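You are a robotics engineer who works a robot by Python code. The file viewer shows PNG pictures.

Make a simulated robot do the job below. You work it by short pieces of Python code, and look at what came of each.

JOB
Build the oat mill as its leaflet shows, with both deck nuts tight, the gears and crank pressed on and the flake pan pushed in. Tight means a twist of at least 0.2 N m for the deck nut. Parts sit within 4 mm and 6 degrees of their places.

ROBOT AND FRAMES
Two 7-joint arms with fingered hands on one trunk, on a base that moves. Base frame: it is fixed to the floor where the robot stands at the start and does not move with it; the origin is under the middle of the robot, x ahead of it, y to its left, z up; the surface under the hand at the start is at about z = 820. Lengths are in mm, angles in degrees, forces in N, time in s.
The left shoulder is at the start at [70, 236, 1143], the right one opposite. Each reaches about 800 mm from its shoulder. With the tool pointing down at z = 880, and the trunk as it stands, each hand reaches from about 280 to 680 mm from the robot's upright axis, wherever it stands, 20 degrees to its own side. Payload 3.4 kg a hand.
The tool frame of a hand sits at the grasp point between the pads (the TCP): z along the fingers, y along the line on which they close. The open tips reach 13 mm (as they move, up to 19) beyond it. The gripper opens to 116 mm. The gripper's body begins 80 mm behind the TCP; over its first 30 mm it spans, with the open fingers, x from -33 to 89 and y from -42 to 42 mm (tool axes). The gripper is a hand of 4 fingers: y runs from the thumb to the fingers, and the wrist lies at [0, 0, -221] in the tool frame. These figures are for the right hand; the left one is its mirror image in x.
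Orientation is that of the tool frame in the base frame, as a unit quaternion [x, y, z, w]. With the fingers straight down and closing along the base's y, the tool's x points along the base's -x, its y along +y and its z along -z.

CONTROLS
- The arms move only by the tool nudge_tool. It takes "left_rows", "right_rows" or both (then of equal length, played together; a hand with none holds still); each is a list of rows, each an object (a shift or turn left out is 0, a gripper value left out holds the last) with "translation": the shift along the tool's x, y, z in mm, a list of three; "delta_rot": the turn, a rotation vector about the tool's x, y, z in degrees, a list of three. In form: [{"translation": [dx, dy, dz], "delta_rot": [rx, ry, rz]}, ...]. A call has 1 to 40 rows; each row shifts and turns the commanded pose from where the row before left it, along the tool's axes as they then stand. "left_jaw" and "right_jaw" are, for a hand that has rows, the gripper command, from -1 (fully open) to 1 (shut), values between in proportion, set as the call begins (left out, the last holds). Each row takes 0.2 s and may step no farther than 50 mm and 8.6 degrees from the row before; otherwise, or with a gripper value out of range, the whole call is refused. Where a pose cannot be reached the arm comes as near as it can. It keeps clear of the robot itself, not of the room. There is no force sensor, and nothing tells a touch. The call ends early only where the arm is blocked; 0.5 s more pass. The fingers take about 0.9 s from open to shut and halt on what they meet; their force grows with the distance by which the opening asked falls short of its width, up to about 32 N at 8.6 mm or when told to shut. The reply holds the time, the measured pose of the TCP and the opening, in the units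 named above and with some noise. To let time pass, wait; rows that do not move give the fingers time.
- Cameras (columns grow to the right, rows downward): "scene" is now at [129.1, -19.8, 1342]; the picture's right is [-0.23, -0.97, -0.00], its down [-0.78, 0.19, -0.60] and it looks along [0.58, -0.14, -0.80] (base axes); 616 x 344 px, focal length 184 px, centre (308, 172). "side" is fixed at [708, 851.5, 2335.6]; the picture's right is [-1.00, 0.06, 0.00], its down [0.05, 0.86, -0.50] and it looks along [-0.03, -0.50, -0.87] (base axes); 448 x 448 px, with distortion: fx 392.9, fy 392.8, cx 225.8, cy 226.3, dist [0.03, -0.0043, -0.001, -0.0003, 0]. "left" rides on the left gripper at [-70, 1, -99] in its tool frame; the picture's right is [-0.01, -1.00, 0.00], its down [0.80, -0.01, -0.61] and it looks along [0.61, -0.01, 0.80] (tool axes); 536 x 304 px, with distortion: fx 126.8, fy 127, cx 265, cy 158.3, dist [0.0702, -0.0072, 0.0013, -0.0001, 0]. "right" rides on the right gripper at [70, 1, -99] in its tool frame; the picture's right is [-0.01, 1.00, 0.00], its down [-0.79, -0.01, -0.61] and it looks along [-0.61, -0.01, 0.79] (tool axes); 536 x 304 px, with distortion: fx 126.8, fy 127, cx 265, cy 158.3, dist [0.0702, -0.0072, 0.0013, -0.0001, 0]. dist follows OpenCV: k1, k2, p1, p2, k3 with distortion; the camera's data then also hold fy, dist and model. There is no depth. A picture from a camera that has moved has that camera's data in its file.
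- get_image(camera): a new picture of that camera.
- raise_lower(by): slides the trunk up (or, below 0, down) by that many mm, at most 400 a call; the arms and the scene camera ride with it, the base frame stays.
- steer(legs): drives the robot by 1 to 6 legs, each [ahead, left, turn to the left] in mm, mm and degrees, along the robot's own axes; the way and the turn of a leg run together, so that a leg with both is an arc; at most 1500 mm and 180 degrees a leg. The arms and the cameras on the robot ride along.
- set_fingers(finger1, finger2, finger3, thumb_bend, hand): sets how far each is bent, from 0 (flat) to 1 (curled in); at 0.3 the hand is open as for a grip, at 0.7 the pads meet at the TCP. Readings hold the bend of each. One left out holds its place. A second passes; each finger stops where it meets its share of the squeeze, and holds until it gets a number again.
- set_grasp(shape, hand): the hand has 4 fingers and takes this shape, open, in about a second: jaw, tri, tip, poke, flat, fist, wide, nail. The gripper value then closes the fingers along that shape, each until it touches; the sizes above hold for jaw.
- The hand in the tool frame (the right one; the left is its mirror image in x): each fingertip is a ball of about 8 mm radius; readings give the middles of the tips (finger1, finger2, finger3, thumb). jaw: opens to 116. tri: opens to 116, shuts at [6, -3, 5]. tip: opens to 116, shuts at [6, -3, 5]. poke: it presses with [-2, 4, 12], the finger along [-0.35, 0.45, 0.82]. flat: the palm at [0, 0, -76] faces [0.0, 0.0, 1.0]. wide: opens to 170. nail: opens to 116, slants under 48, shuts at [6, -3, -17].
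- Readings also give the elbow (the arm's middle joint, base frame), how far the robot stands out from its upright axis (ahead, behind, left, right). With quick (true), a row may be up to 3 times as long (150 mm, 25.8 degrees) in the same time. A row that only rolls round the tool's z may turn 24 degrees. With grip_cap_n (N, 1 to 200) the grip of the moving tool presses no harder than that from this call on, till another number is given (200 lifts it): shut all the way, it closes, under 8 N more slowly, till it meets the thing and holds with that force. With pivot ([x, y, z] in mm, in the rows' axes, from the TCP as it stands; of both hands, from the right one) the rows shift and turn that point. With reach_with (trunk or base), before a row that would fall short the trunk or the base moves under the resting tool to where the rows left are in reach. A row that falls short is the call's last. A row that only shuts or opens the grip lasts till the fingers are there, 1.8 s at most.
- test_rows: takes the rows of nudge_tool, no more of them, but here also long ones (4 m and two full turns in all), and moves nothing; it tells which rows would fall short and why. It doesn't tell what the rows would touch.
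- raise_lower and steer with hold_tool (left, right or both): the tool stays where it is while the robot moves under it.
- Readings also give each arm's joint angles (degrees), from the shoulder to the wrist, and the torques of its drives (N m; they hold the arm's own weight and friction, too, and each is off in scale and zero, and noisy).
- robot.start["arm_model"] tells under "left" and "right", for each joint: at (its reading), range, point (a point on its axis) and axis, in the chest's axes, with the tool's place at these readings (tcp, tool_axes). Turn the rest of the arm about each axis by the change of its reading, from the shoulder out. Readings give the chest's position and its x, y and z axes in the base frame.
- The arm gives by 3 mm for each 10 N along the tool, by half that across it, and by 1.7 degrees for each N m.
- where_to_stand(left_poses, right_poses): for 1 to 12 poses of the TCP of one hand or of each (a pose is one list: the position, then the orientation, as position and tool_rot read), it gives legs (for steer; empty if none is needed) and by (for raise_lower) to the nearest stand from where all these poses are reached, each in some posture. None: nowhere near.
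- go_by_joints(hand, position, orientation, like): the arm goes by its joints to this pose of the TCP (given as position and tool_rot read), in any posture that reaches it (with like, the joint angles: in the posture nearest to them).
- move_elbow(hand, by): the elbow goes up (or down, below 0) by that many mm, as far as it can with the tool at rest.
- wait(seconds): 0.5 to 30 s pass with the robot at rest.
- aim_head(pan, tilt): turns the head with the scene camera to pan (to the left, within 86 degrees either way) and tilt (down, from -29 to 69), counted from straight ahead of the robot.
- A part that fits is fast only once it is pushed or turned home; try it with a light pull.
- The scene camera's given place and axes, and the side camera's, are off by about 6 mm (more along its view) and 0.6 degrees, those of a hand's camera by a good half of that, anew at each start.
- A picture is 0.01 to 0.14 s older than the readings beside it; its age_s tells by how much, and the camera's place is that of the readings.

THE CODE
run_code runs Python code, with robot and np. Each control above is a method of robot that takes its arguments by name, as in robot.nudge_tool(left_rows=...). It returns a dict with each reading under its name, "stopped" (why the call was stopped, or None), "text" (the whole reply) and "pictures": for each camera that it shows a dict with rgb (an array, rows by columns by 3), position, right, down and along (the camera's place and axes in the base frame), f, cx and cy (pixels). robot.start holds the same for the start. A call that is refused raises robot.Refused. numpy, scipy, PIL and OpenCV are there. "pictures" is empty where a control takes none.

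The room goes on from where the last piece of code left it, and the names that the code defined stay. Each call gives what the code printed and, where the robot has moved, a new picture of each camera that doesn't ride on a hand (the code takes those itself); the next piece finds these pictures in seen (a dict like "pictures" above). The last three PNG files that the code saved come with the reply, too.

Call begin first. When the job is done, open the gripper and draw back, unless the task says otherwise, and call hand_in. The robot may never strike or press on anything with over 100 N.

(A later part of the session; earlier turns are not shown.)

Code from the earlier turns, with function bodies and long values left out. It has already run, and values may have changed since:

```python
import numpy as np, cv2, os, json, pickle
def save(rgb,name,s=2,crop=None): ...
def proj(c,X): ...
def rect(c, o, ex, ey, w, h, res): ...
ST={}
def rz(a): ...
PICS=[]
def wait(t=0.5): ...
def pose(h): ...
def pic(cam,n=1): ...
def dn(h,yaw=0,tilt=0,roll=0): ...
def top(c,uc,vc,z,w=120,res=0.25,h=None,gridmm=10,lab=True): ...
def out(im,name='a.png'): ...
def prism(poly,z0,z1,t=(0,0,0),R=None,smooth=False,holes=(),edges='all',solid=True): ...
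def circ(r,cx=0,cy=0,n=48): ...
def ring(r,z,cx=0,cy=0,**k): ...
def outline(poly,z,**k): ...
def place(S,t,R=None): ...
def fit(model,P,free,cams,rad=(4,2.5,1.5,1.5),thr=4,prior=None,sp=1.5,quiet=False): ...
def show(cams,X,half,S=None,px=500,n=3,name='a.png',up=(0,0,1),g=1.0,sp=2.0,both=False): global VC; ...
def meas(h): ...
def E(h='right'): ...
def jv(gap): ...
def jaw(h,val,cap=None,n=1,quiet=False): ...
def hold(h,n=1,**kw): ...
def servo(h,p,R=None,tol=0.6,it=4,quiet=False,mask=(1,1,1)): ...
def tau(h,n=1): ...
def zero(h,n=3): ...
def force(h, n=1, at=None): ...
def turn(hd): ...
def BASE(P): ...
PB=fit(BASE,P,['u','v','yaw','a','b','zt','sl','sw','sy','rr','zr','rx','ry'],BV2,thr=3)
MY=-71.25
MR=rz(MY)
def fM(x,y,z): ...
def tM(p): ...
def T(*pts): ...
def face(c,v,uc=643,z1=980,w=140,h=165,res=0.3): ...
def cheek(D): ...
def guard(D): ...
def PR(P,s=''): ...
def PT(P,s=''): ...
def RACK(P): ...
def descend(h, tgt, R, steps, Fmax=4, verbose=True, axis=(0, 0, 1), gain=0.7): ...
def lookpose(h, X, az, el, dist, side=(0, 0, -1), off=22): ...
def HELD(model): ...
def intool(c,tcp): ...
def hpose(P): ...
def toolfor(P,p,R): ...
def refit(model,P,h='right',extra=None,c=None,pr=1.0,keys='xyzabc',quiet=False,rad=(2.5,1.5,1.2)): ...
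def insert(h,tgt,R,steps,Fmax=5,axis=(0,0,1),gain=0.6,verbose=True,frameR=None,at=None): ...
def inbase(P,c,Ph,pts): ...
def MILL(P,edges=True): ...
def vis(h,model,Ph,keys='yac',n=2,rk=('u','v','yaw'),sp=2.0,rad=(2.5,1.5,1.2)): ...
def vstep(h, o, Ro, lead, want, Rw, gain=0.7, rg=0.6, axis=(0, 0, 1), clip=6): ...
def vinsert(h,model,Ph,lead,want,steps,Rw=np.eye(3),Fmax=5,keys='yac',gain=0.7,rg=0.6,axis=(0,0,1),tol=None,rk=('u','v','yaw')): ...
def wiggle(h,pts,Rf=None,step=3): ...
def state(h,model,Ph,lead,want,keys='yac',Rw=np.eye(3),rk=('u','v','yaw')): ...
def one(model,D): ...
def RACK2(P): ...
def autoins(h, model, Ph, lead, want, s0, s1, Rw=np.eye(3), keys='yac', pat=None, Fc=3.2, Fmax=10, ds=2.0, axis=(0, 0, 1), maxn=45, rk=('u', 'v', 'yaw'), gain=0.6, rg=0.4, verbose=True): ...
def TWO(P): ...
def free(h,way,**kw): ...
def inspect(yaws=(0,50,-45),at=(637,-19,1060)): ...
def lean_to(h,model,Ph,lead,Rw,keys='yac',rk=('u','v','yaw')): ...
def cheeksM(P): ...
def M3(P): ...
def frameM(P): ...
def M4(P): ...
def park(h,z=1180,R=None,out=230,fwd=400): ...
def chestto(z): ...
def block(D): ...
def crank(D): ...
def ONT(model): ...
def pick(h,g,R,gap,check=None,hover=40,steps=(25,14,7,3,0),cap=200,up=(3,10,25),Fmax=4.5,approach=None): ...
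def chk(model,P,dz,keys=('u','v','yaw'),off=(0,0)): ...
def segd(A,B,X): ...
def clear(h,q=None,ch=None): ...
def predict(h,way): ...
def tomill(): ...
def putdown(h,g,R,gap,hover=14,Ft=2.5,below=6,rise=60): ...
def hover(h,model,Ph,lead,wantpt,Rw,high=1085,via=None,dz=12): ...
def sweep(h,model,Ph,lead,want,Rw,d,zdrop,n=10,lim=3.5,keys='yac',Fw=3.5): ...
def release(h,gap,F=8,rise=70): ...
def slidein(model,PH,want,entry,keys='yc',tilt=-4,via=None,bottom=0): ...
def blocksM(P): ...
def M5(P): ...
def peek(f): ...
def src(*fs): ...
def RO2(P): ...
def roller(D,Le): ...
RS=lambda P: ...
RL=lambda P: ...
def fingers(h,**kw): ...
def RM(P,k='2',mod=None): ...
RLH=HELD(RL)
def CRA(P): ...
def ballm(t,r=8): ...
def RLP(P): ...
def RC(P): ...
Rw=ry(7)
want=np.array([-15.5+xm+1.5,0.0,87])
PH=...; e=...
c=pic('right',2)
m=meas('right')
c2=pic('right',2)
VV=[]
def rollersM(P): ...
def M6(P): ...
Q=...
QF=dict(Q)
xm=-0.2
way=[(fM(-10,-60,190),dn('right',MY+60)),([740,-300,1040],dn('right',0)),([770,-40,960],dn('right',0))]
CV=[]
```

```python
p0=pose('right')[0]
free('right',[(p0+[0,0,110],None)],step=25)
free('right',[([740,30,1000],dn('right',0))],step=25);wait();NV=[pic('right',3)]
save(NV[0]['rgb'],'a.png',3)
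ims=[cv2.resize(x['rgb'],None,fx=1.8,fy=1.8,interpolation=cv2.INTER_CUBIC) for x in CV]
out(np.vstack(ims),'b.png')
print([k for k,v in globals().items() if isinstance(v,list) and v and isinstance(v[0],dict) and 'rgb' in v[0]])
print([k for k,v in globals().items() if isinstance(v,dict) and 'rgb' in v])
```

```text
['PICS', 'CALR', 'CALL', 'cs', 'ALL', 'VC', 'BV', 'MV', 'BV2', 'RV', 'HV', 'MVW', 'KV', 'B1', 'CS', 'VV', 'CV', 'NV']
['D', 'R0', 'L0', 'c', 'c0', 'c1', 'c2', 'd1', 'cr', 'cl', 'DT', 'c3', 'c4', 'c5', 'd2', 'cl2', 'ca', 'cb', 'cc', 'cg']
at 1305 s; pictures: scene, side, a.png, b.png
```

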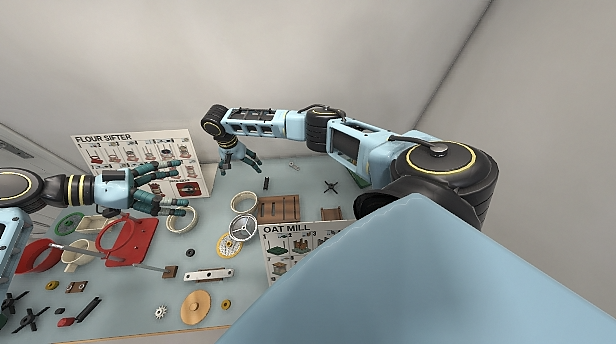

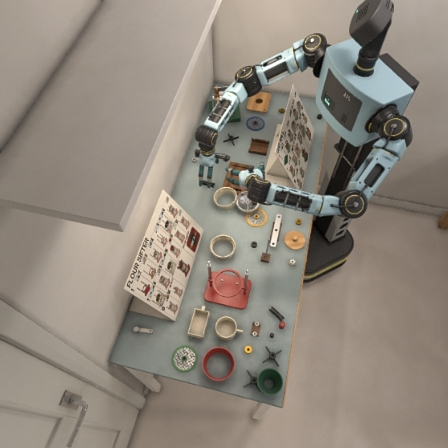

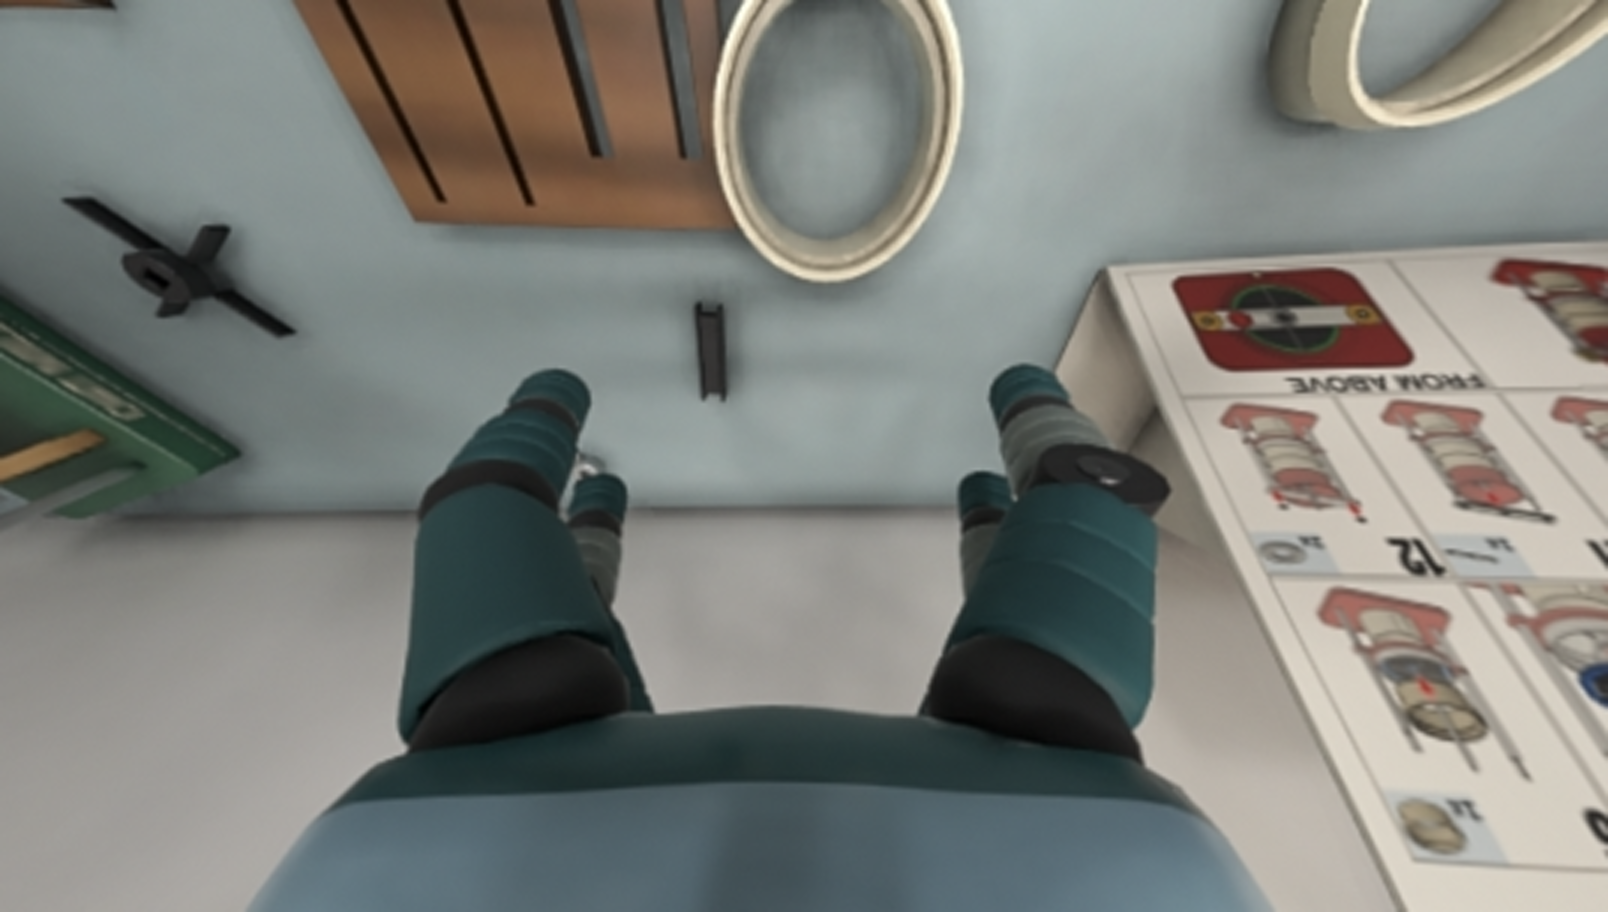

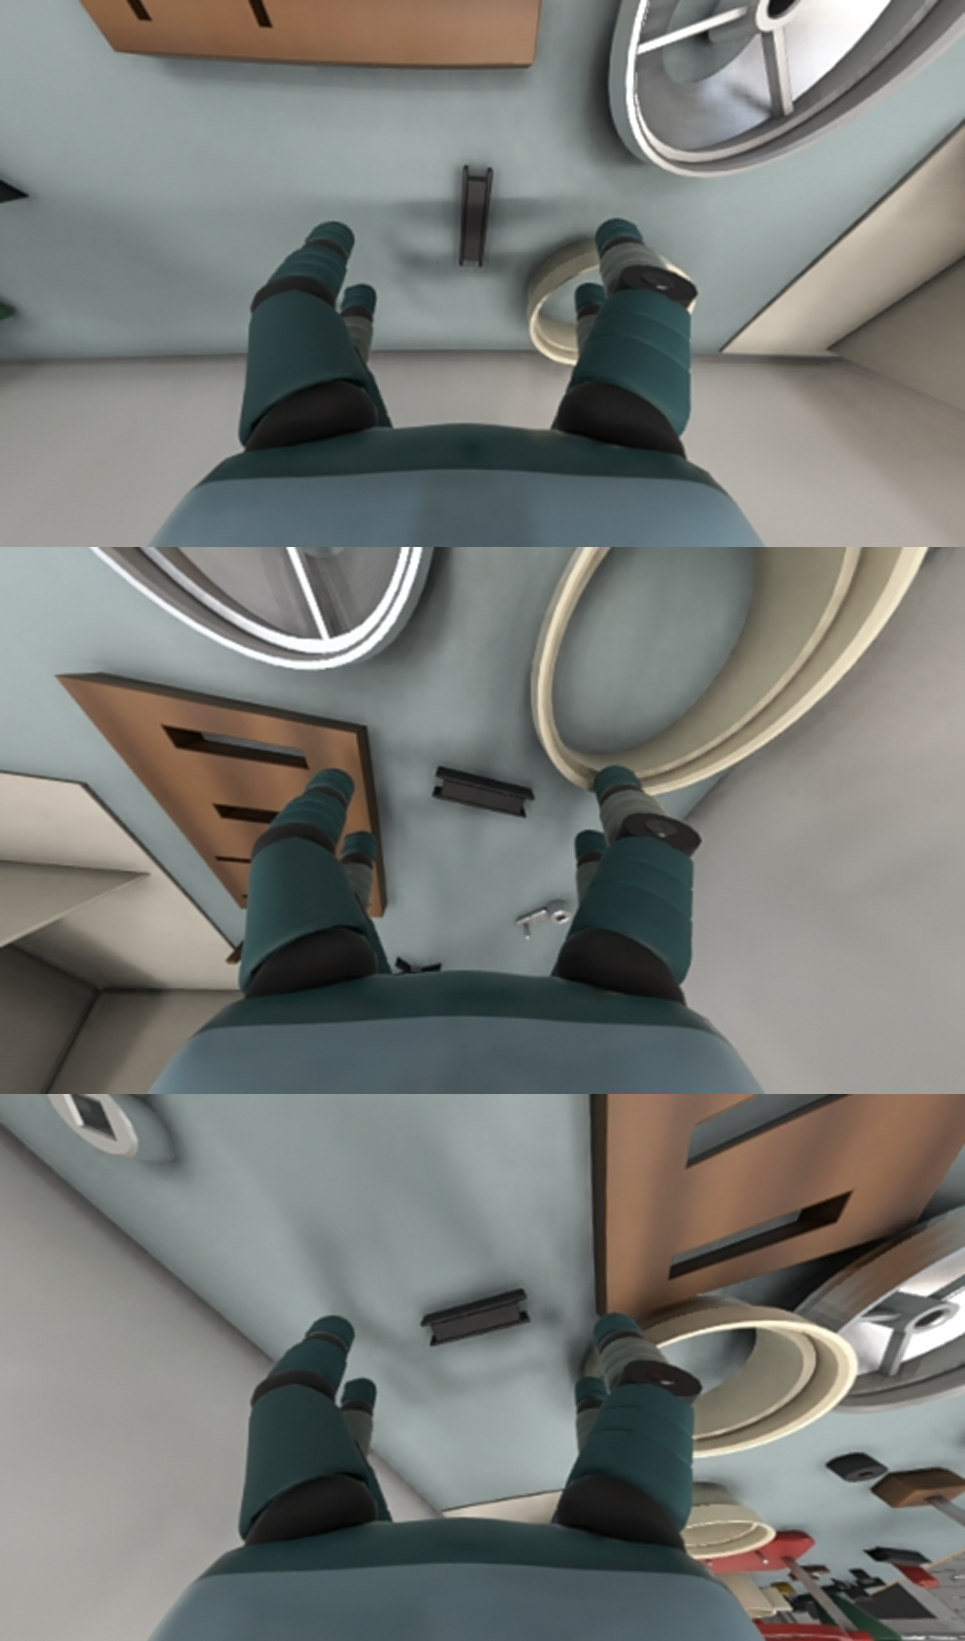

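```python
for pp,yw in (([700,45,1000],0),([680,30,985],-70),([680,60,985],60)):
    way=[(pp,dn('right',yw))];predict('right',way)
    free('right',way,step=25);wait();NV.append(pic('right',3));print(clear('right'))
show(NV[1:],[630,55,850],130,None,px=660,n=3,name='a.png')
show([CV[0],CV[1],PICS[0] if False else CV[1]],[765,55,850],130,None,px=660,n=3,name='b.png')
def seeing(X,cams):
    o=[]
    for nm,cs_ in cams:
        for i,c in enumerate(cs_):
            try:
                uv=proj(c,np.array([X]))[0];d=np.array(X)-c['position']
                if d@c['along']>30 and 20<uv[0]<c['rgb'].shape[1]-20 and 10<uv[1]<c['rgb'].shape[0]*0.75: o.append((nm,i,int(np.linalg.norm(d)),uv.round(0).tolist()))
            except Exception as e: pass
    return sorted(o,key=lambda x:x[2])[:12]
GL=[(k,globals()[k]) for k in ['PICS','CALR','CALL','ALL','VC','BV','MV','BV2','RV','MVW','KV','B1','CS','VV','CV']]
print(seeing([692,55,860],GL));print(seeing([835,55,860],GL))
```

```text
predict True [ 62.  22. -71.  67.  63. -87.  -7.] {'up': 162, 'el': 158, 'fore': 183, 'hand': 170, 'cam': 164, 'wall': 214}
{'up': 162, 'el': 158, 'fore': 183, 'hand': 175, 'cam': 164, 'wall': 216}
predict True [ 54.  23. -63.  75.  55. -90.  64.] {'up': 139, 'el': 131, 'fore': 156, 'hand': 175, 'cam': 170, 'wall': 217}
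{'up': 142, 'el': 135, 'fore': 160, 'hand': 173, 'cam': 197, 'wall': 223}
predict True [ 65.  19. -79.  65.  68. -82. -64.] {'up': 145, 'el': 138, 'fore': 163, 'hand': 171, 'cam': 136, 'wall': 218}
{'up': 163, 'el': 158, 'fore': 181, 'hand': 173, 'cam': 147, 'wall': 221}
[('VC', 0, 144, [139.0, 417.0]), ('PICS', 986, 183, [352.0, 175.0]), ('CV', 2, 183, [352.0, 175.0]), ('PICS', 278, 202, [315.0, 164.0]), ('PICS', 279, 203, [315.0, 164.0]), ('PICS', 280, 203, [315.0, 164.0]), ('PICS', 281, 205, [315.0, 163.0]), ('PICS', 275, 206, [314.0, 162.0]), ('PICS', 276, 206, [314.0, 162.0]), ('PICS', 277, 206, [314.0, 162.0]), ('PICS', 274, 207, [314.0, 161.0]), ('PICS', 282, 208, [315.0, 161.0])]
[('PICS', 985, 133, [393.0, 55.0]), ('VC', 1, 133, [327.0, 144.0]), ('VC', 2, 133, [327.0, 144.0]), ('CV', 1, 133, [393.0, 55.0]), ('PICS', 984, 190, [327.0, 178.0]), ('VC', 0, 190, [463.0, 242.0]), ('CV', 0, 190, [327.0, 178.0]), ('PICS', 986, 195, [242.0, 200.0]), ('CV', 2, 195, [242.0, 200.0]), ('PICS', 989, 285, [349.0, 126.0]), ('PICS', 987, 286, [276.0, 151.0]), ('PICS', 990, 298, [198.0, 148.0])]
at 1314 s; pictures: scene, side, a.png, b.png
```

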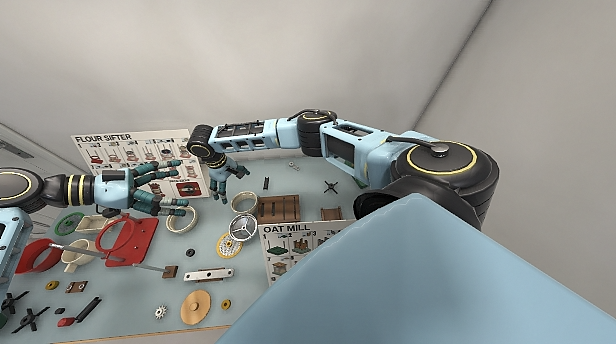

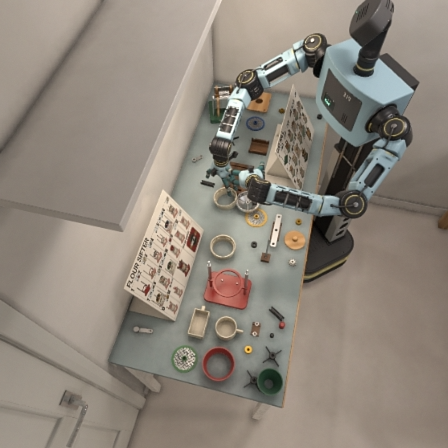

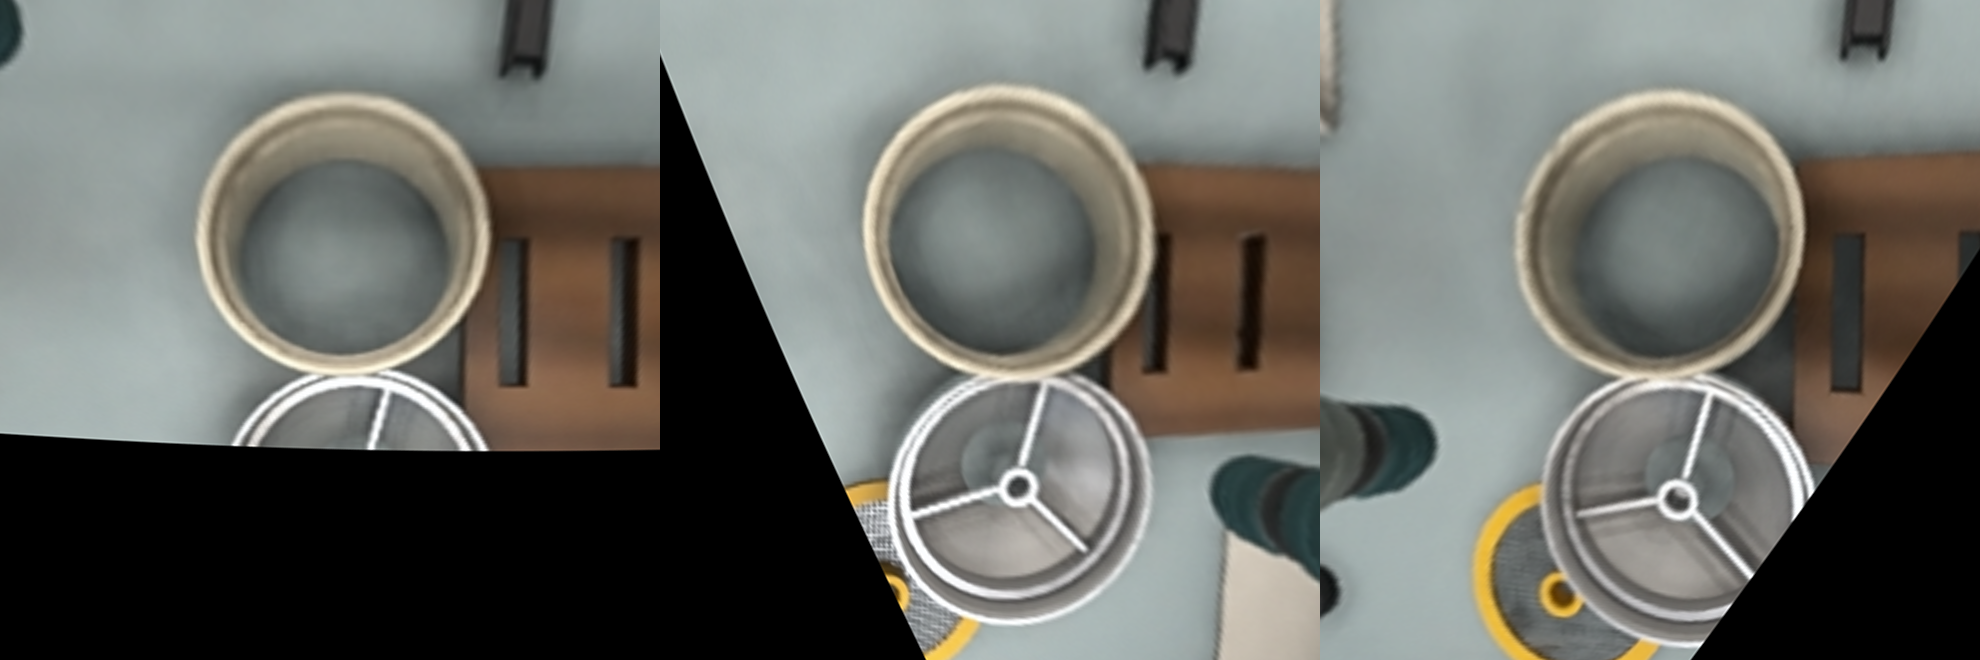

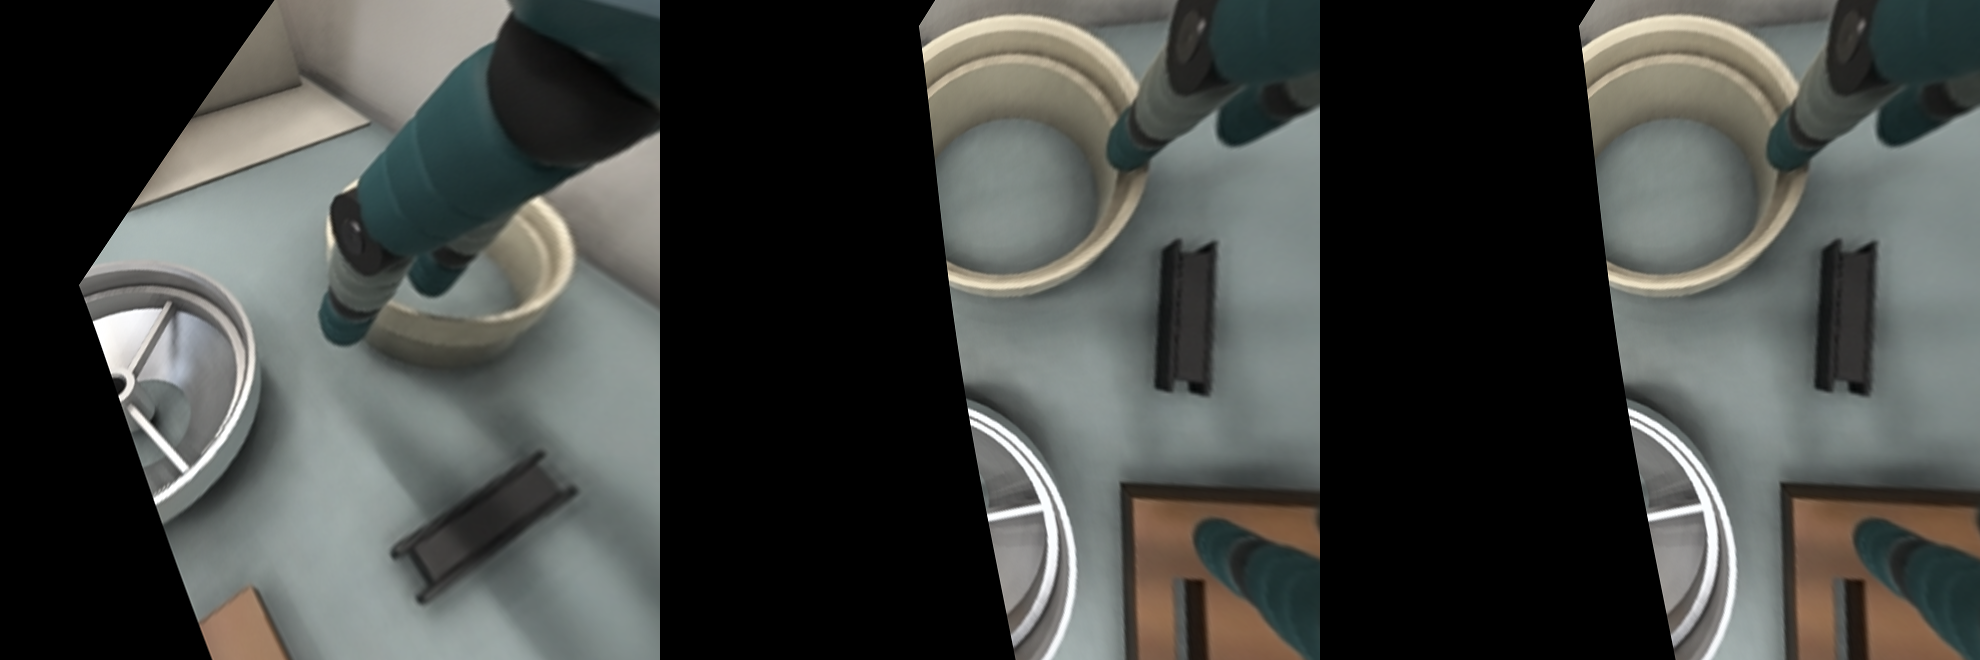

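```python
def RING(P): return [ring(P['r'],P['zt'],P['u'],P['v']),ring(P['ri'],P['zt'],P['u'],P['v'])]
def tops(c,z,u=680,v=55,w=330,res=0.4): return top(c,u,v,z,w,res,w,20)
import cv2
print(type(top(NV[2],640,55,860,300,0.4,300,20)))
ims=[top(NV[2],630,55,862,260,0.35,260,20),top(NV[3],630,55,862,260,0.35,260,20)]
out(np.hstack(ims),'a.png')
ims=[top(CV[0],770,55,862,260,0.35,260,20),top(CV[1],770,55,862,260,0.35,260,20)]
out(np.hstack(ims),'b.png')
old=[(i,c['position'].round(0).tolist()) for i,c in enumerate(PICS[:984]) if c['rgb'].shape[1]==536 and abs(c['position'][1]-55)<160 and c['position'][0]>560]
print(old[::3][:60])
```

```text
<class 'numpy.ndarray'>
[(258, [575.0, -85.0, 1125.0]), (261, [573.0, -18.0, 1066.0]), (264, [569.0, -18.0, 1065.0]), (267, [569.0, -18.0, 1065.0]), (270, [570.0, -17.0, 1026.0]), (273, [568.0, -18.0, 1014.0]), (276, [569.0, -17.0, 1010.0]), (279, [570.0, -17.0, 1006.0]), (282, [570.0, -18.0, 1012.0]), (285, [571.0, -15.0, 1165.0]), (290, [591.0, 31.0, 1164.0]), (332, [569.0, -61.0, 1063.0]), (335, [571.0, -62.0, 1062.0]), (338, [569.0, -61.0, 1022.0]), (341, [570.0, -62.0, 1004.0]), (344, [570.0, -62.0, 1006.0]), (347, [568.0, -61.0, 1032.0]), (390, [591.0, -68.0, 1156.0]), (504, [588.0, -69.0, 1156.0]), (603, [590.0, -68.0, 1156.0]), (663, [592.0, -70.0, 1155.0]), (815, [593.0, -71.0, 1156.0])]
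at 1314 s; pictures: a.png, b.png
```

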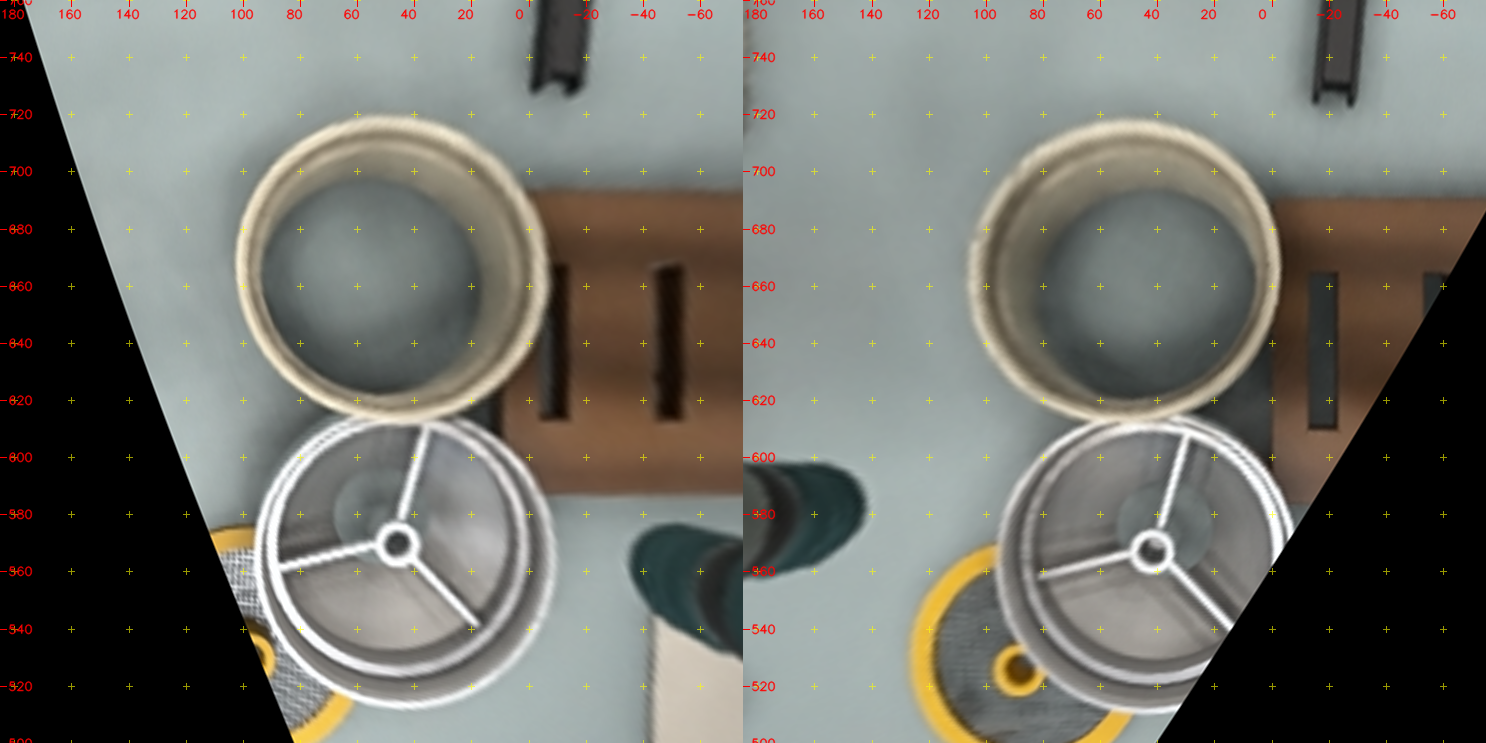

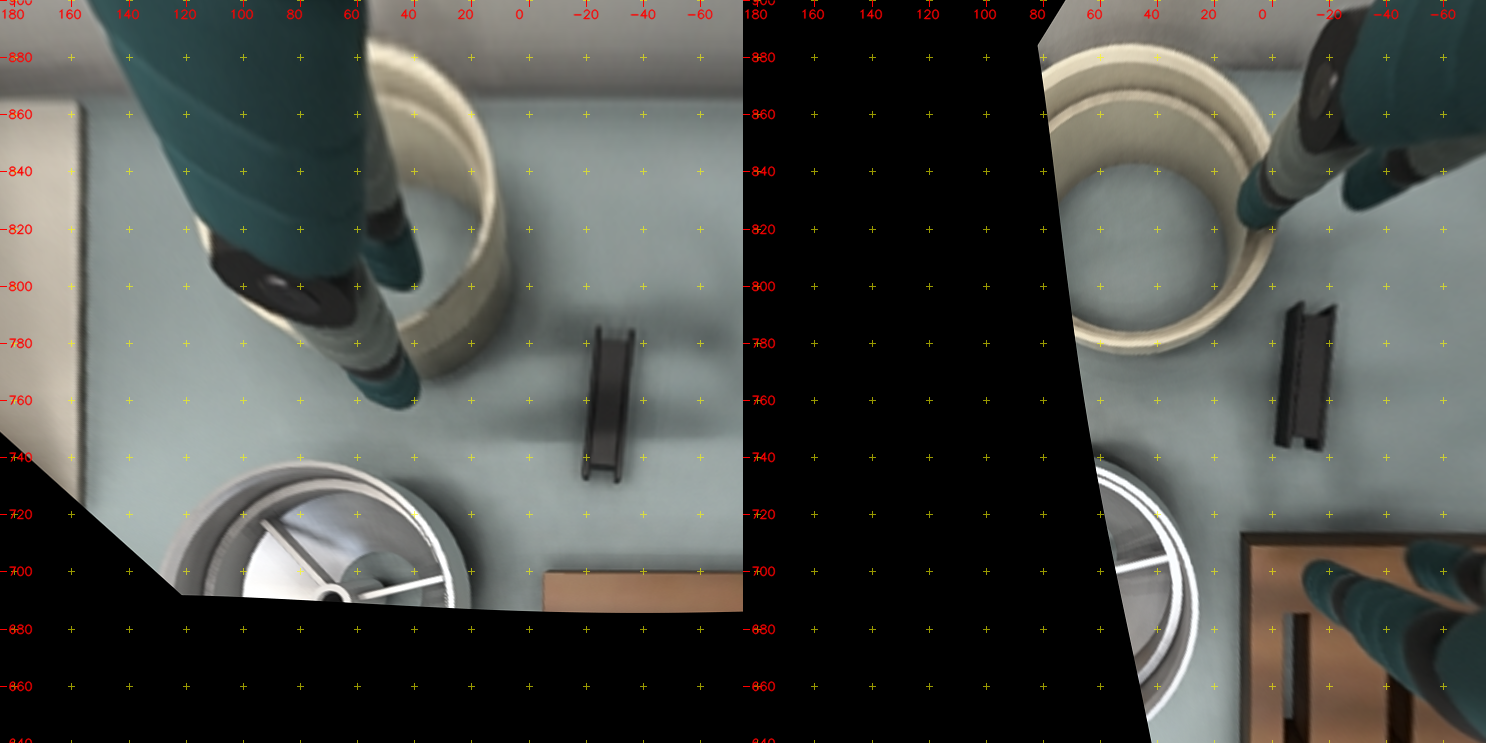

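```python
def RG(P):
    return place([prism(circ(P['r']),P['zs'],P['zt'],smooth=True,holes=[circ(P['ri'])],edges='all')],(P['u'],P['v'],0))
def RG(P): return [ring(P['r'],P['zt'],P['u'],P['v']),ring(P['ri'],P['zt'],P['u'],P['v']),ring(P['rb'],820,P['u'],P['v'])]
def RG2(P): return RG(P)[:2]
Pg=fit(RG2,dict(u=665,v=50,zt=866,r=53,ri=48,rb=44),['u','v','zt','r','ri'],NV,rad=(4,2.5,1.5))
Pg0=fit(RG2,dict(Pg,u=828,v=54),['u','v'],[CV[1]],rad=(5,3,1.5))
Pg00=fit(RG2,dict(Pg,u=828,v=58),['u','v'],[CV[0]],rad=(5,3,1.5))
def FN(P):
    S=[ring(P['r'],P['zt']),ring(8,P['zh'])]
    for k in range(3): S+=place([outline([(8,-1.5),(42,-1.5),(42,1.5),(8,1.5)],P['zh'])],(0,0,0),rz(P['a']+120*k))
    return place(S,(P['u'],P['v'],0))
Pf=fit(FN,dict(u=565,v=44,zt=864,zh=852,r=52,a=-15),['u','v','zt','zh','r','a'],NV[1:],rad=(4,2.5,1.5))
OLD=[PICS[i] for i in (258,285,290,390)]+[CV[0],CV[1]]
Pf0=fit(FN,dict(Pf,u=688,v=70,a=42),['u','v','a'],OLD,rad=(5,3,2,1.5))
show([NV[2],NV[3]],[615,47,860],120,RG2(Pg)+FN(Pf),px=800,n=2,name='a.png')
show(OLD,[760,60,860],140,RG2(Pg0)+FN(Pf0),px=640,n=3,name='b.png')
```

```text
fit u=664.7(0.1) v=50.4(0.1) zt=868.6(0.6) r=52.9(0.1) ri=48.5(0.1) n 1381 med 0.3
fit u=828.3(0.2) v=52.1(0.2) n 130 med 0.57
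fit u=825.2(0.5) v=62.4(0.3) n 114 med 0.33
fit u=564.6(0.3) v=43.9(0.1) zt=861.6(0.8) zh=849.7(0.7) r=52.4(0.2) a=-15.0(0.3) n 783 med 0.42
fit u=687.7(0.1) v=72.9(0.1) a=42.7(0.2) n 1086 med 0.41
at 1314 s; pictures: a.png, b.png
```

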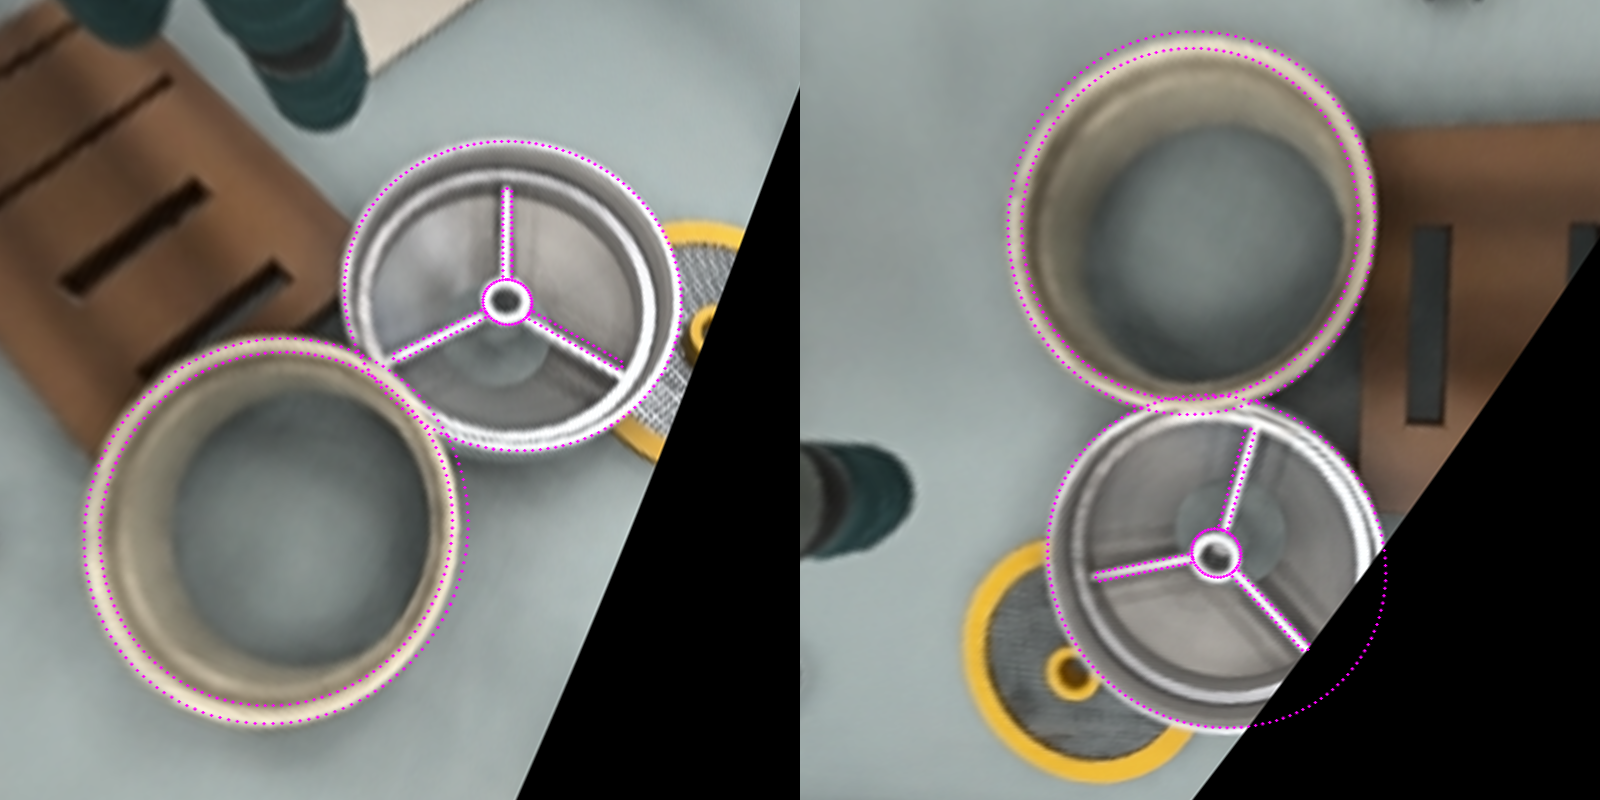

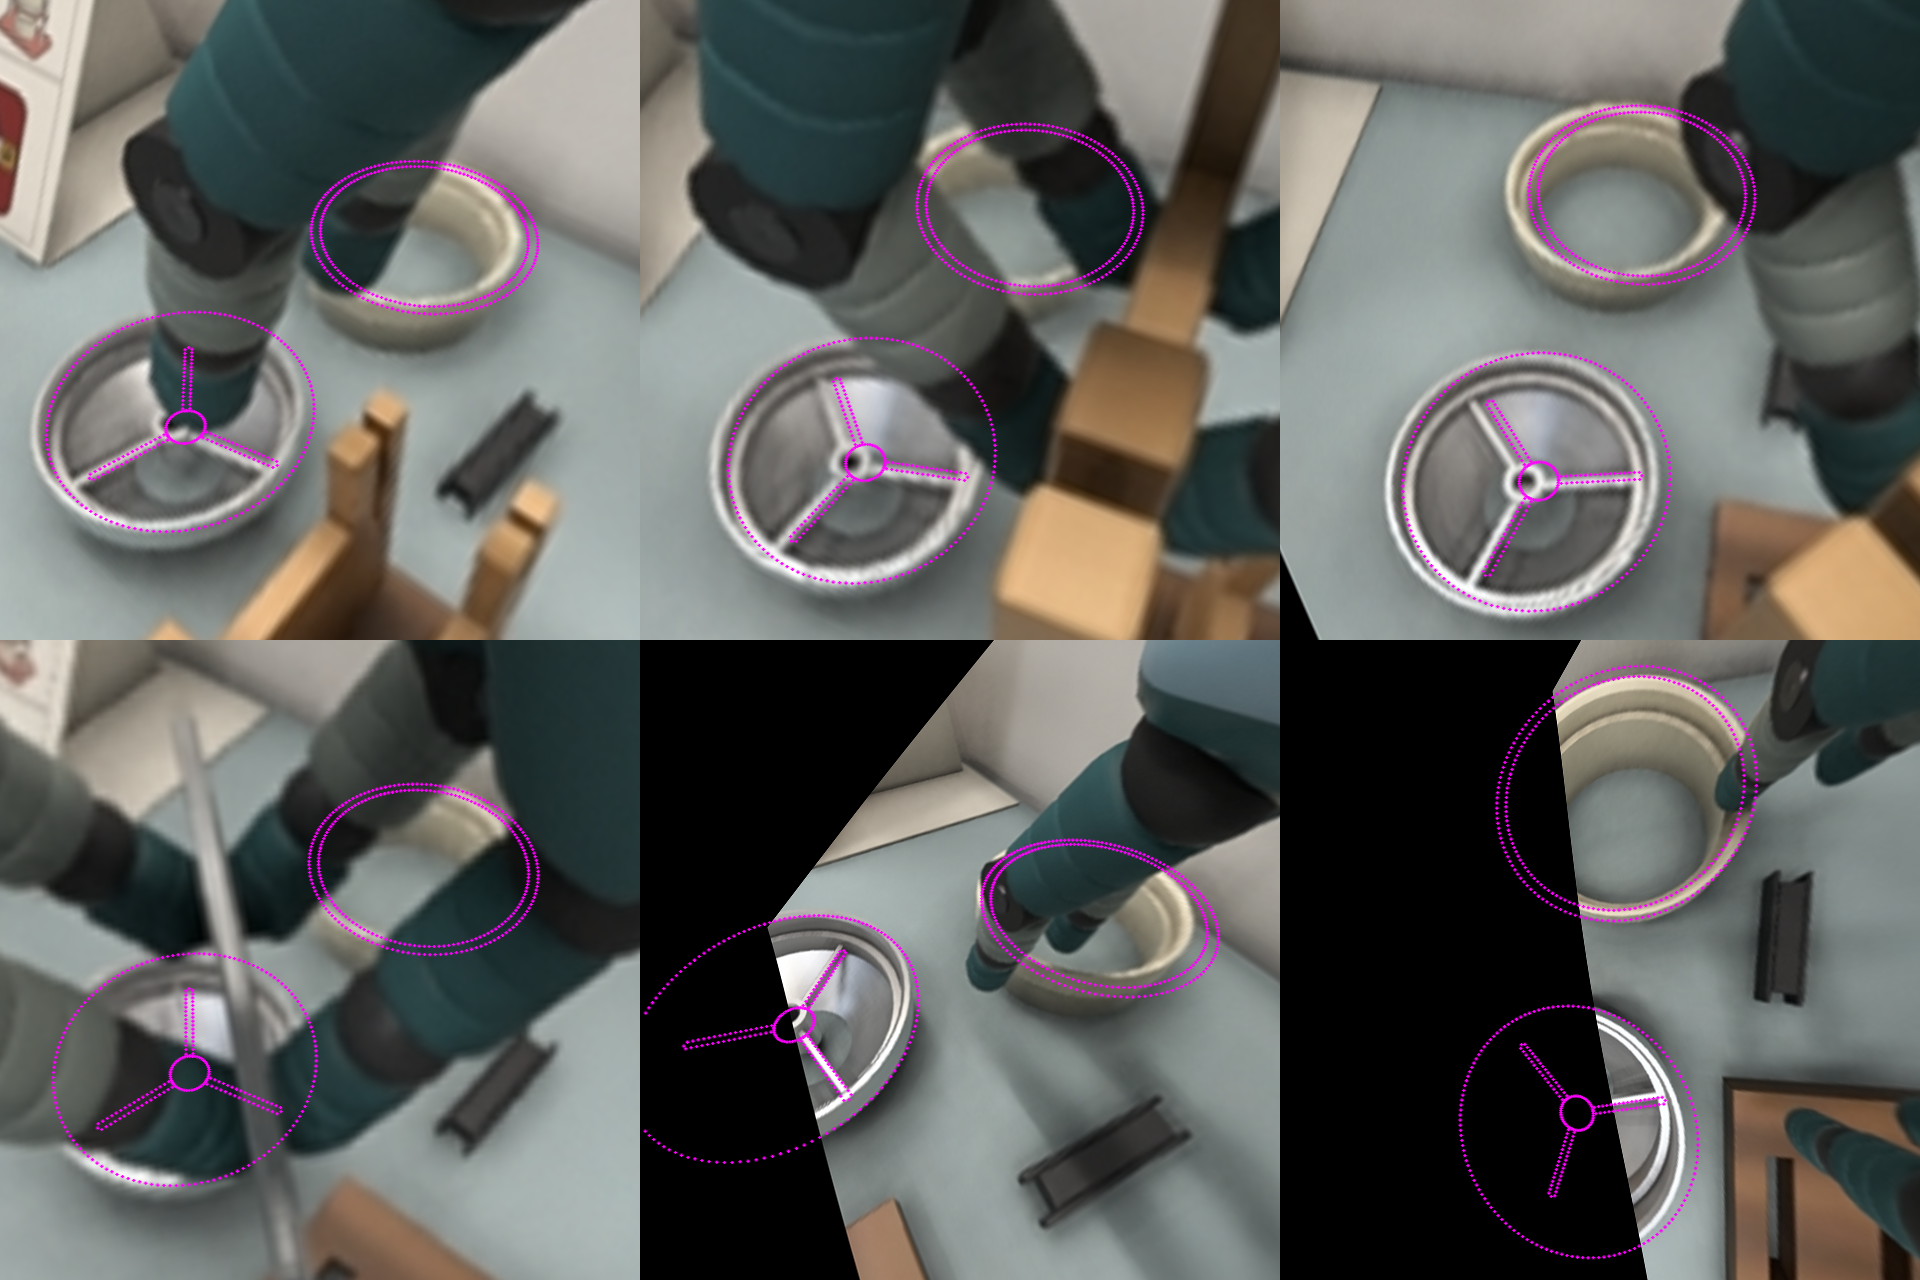

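```python
Pf0=fit(FN,dict(Pf,u=686,v=78,a=43),['u','v','a'],[PICS[285],PICS[290],CV[0]],rad=(3,2,1.5))
Pg0=fit(RG2,dict(Pg,u=826,v=62),['u','v','zt'],[PICS[290],PICS[258],CV[0]],rad=(3,2,1.5))
def tipsS(c):
    p,Rt=c['tcp'];T_=[[19,66,5],[-19,66,5]]
    return [ring(8,(p+Rt@t)[2],*(p+Rt@t)[:2]) for t in T_]
print([(CV[i]['tcp'][0]+CV[i]['tcp'][1]@t).round(1) for i in (1,2) for t in ([19,66,5],[-19,66,5])])
show([CV[2]],[670,35,855],90,RG2(Pg)+FN(Pf)+tipsS(CV[2]),px=800,n=1,name='a.png',both=True)
show([PICS[290],CV[0],CV[1]],[770,65,860],130,RG2(Pg0)+FN(Pf0),px=660,n=3,name='b.png')
```

```text
fit u=684.7(0.2) v=77.7(0.2) a=43.2(0.3) n 823 med 0.32
fit u=833.7(1.1) v=64.9(0.4) zt=861.1(1.4) n 630 med 0.25
[array([826.3,   6.2, 866.2]), array([832.9, -31.3, 866.3]), array([706.2, -15.2, 867.3]), array([719.2,  20.5, 867.4])]
at 1314 s; pictures: a.png, b.png
```

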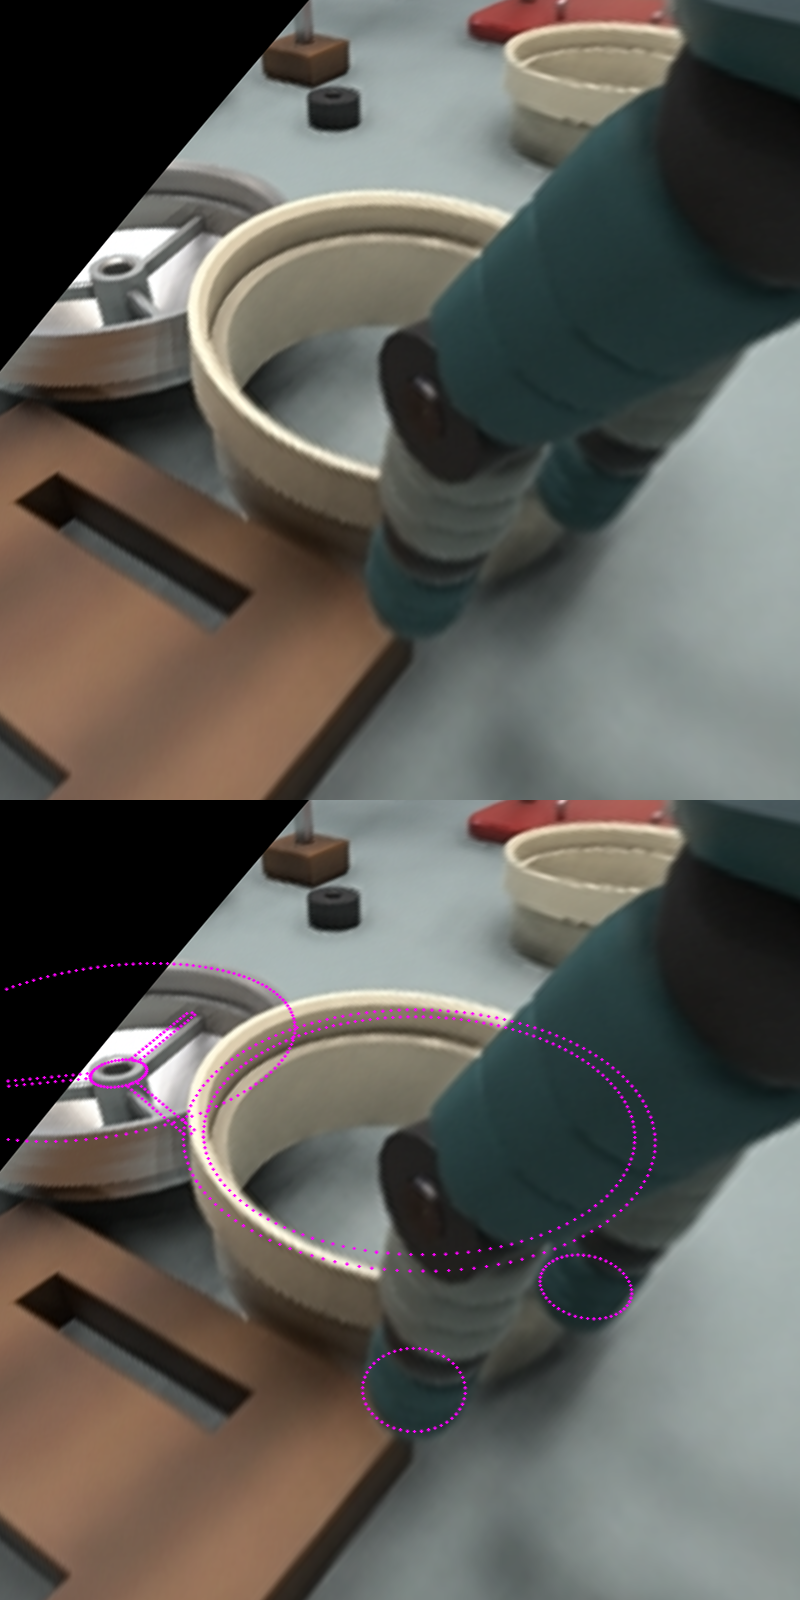

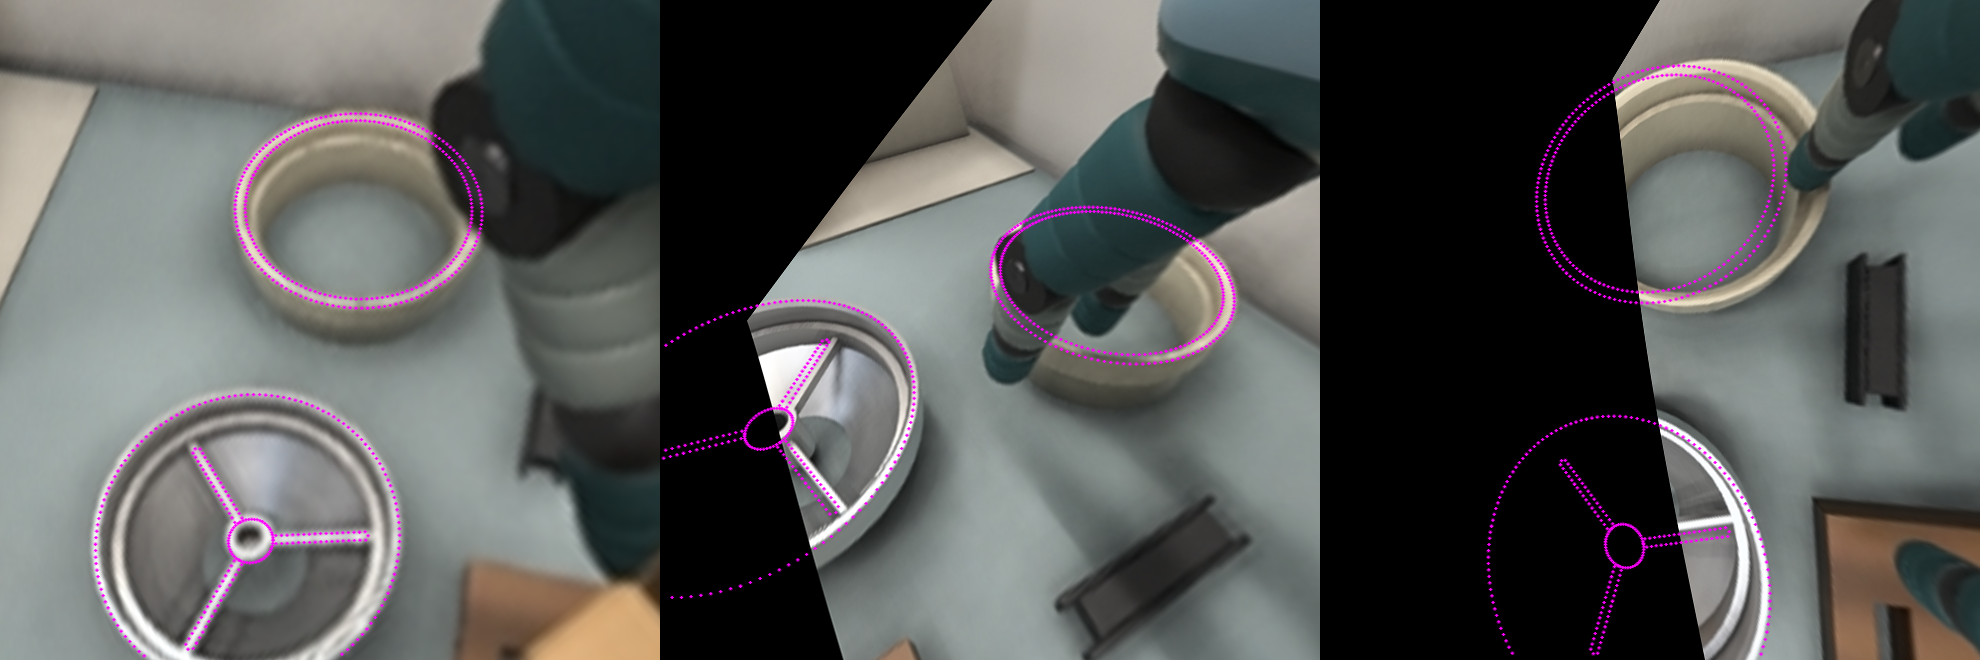

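```python
def topc(c,u,v,z,a,w=115,res=0.2):
    ex=rz(a)@[0,-1.,0];ey=rz(a)@[-1.,0,0]
    im=rect(c,np.array([u,v,z])-ex*w/2-ey*w/2,ex,ey,w,w,res).astype(np.float32).mean(2)
    hp=im-cv2.GaussianBlur(im,(0,0),14)
    return np.repeat(np.clip(128+hp*6,0,255).astype(np.uint8)[...,None],3,2)
def avg(ids):
    c=dict(PICS[ids[0]]);return c
A=[topc(CV[0],686,77,840,43),topc(PICS[290],685,78,840,43),topc(PICS[279],685,78,840,43)]
B=[topc(NV[2],564.6,44,840,-15),topc(NV[3],564.6,44,840,-15),topc(CV[2],564.6,44,840,-15)]
out(np.vstack([np.hstack(A),np.hstack(B)]),'a.png')
show([CV[0],CV[1],CV[2]],[686,60,848],45,None,px=660,n=3,name='b.png')
```

```text
at 1314 s; pictures: a.png, b.png
```

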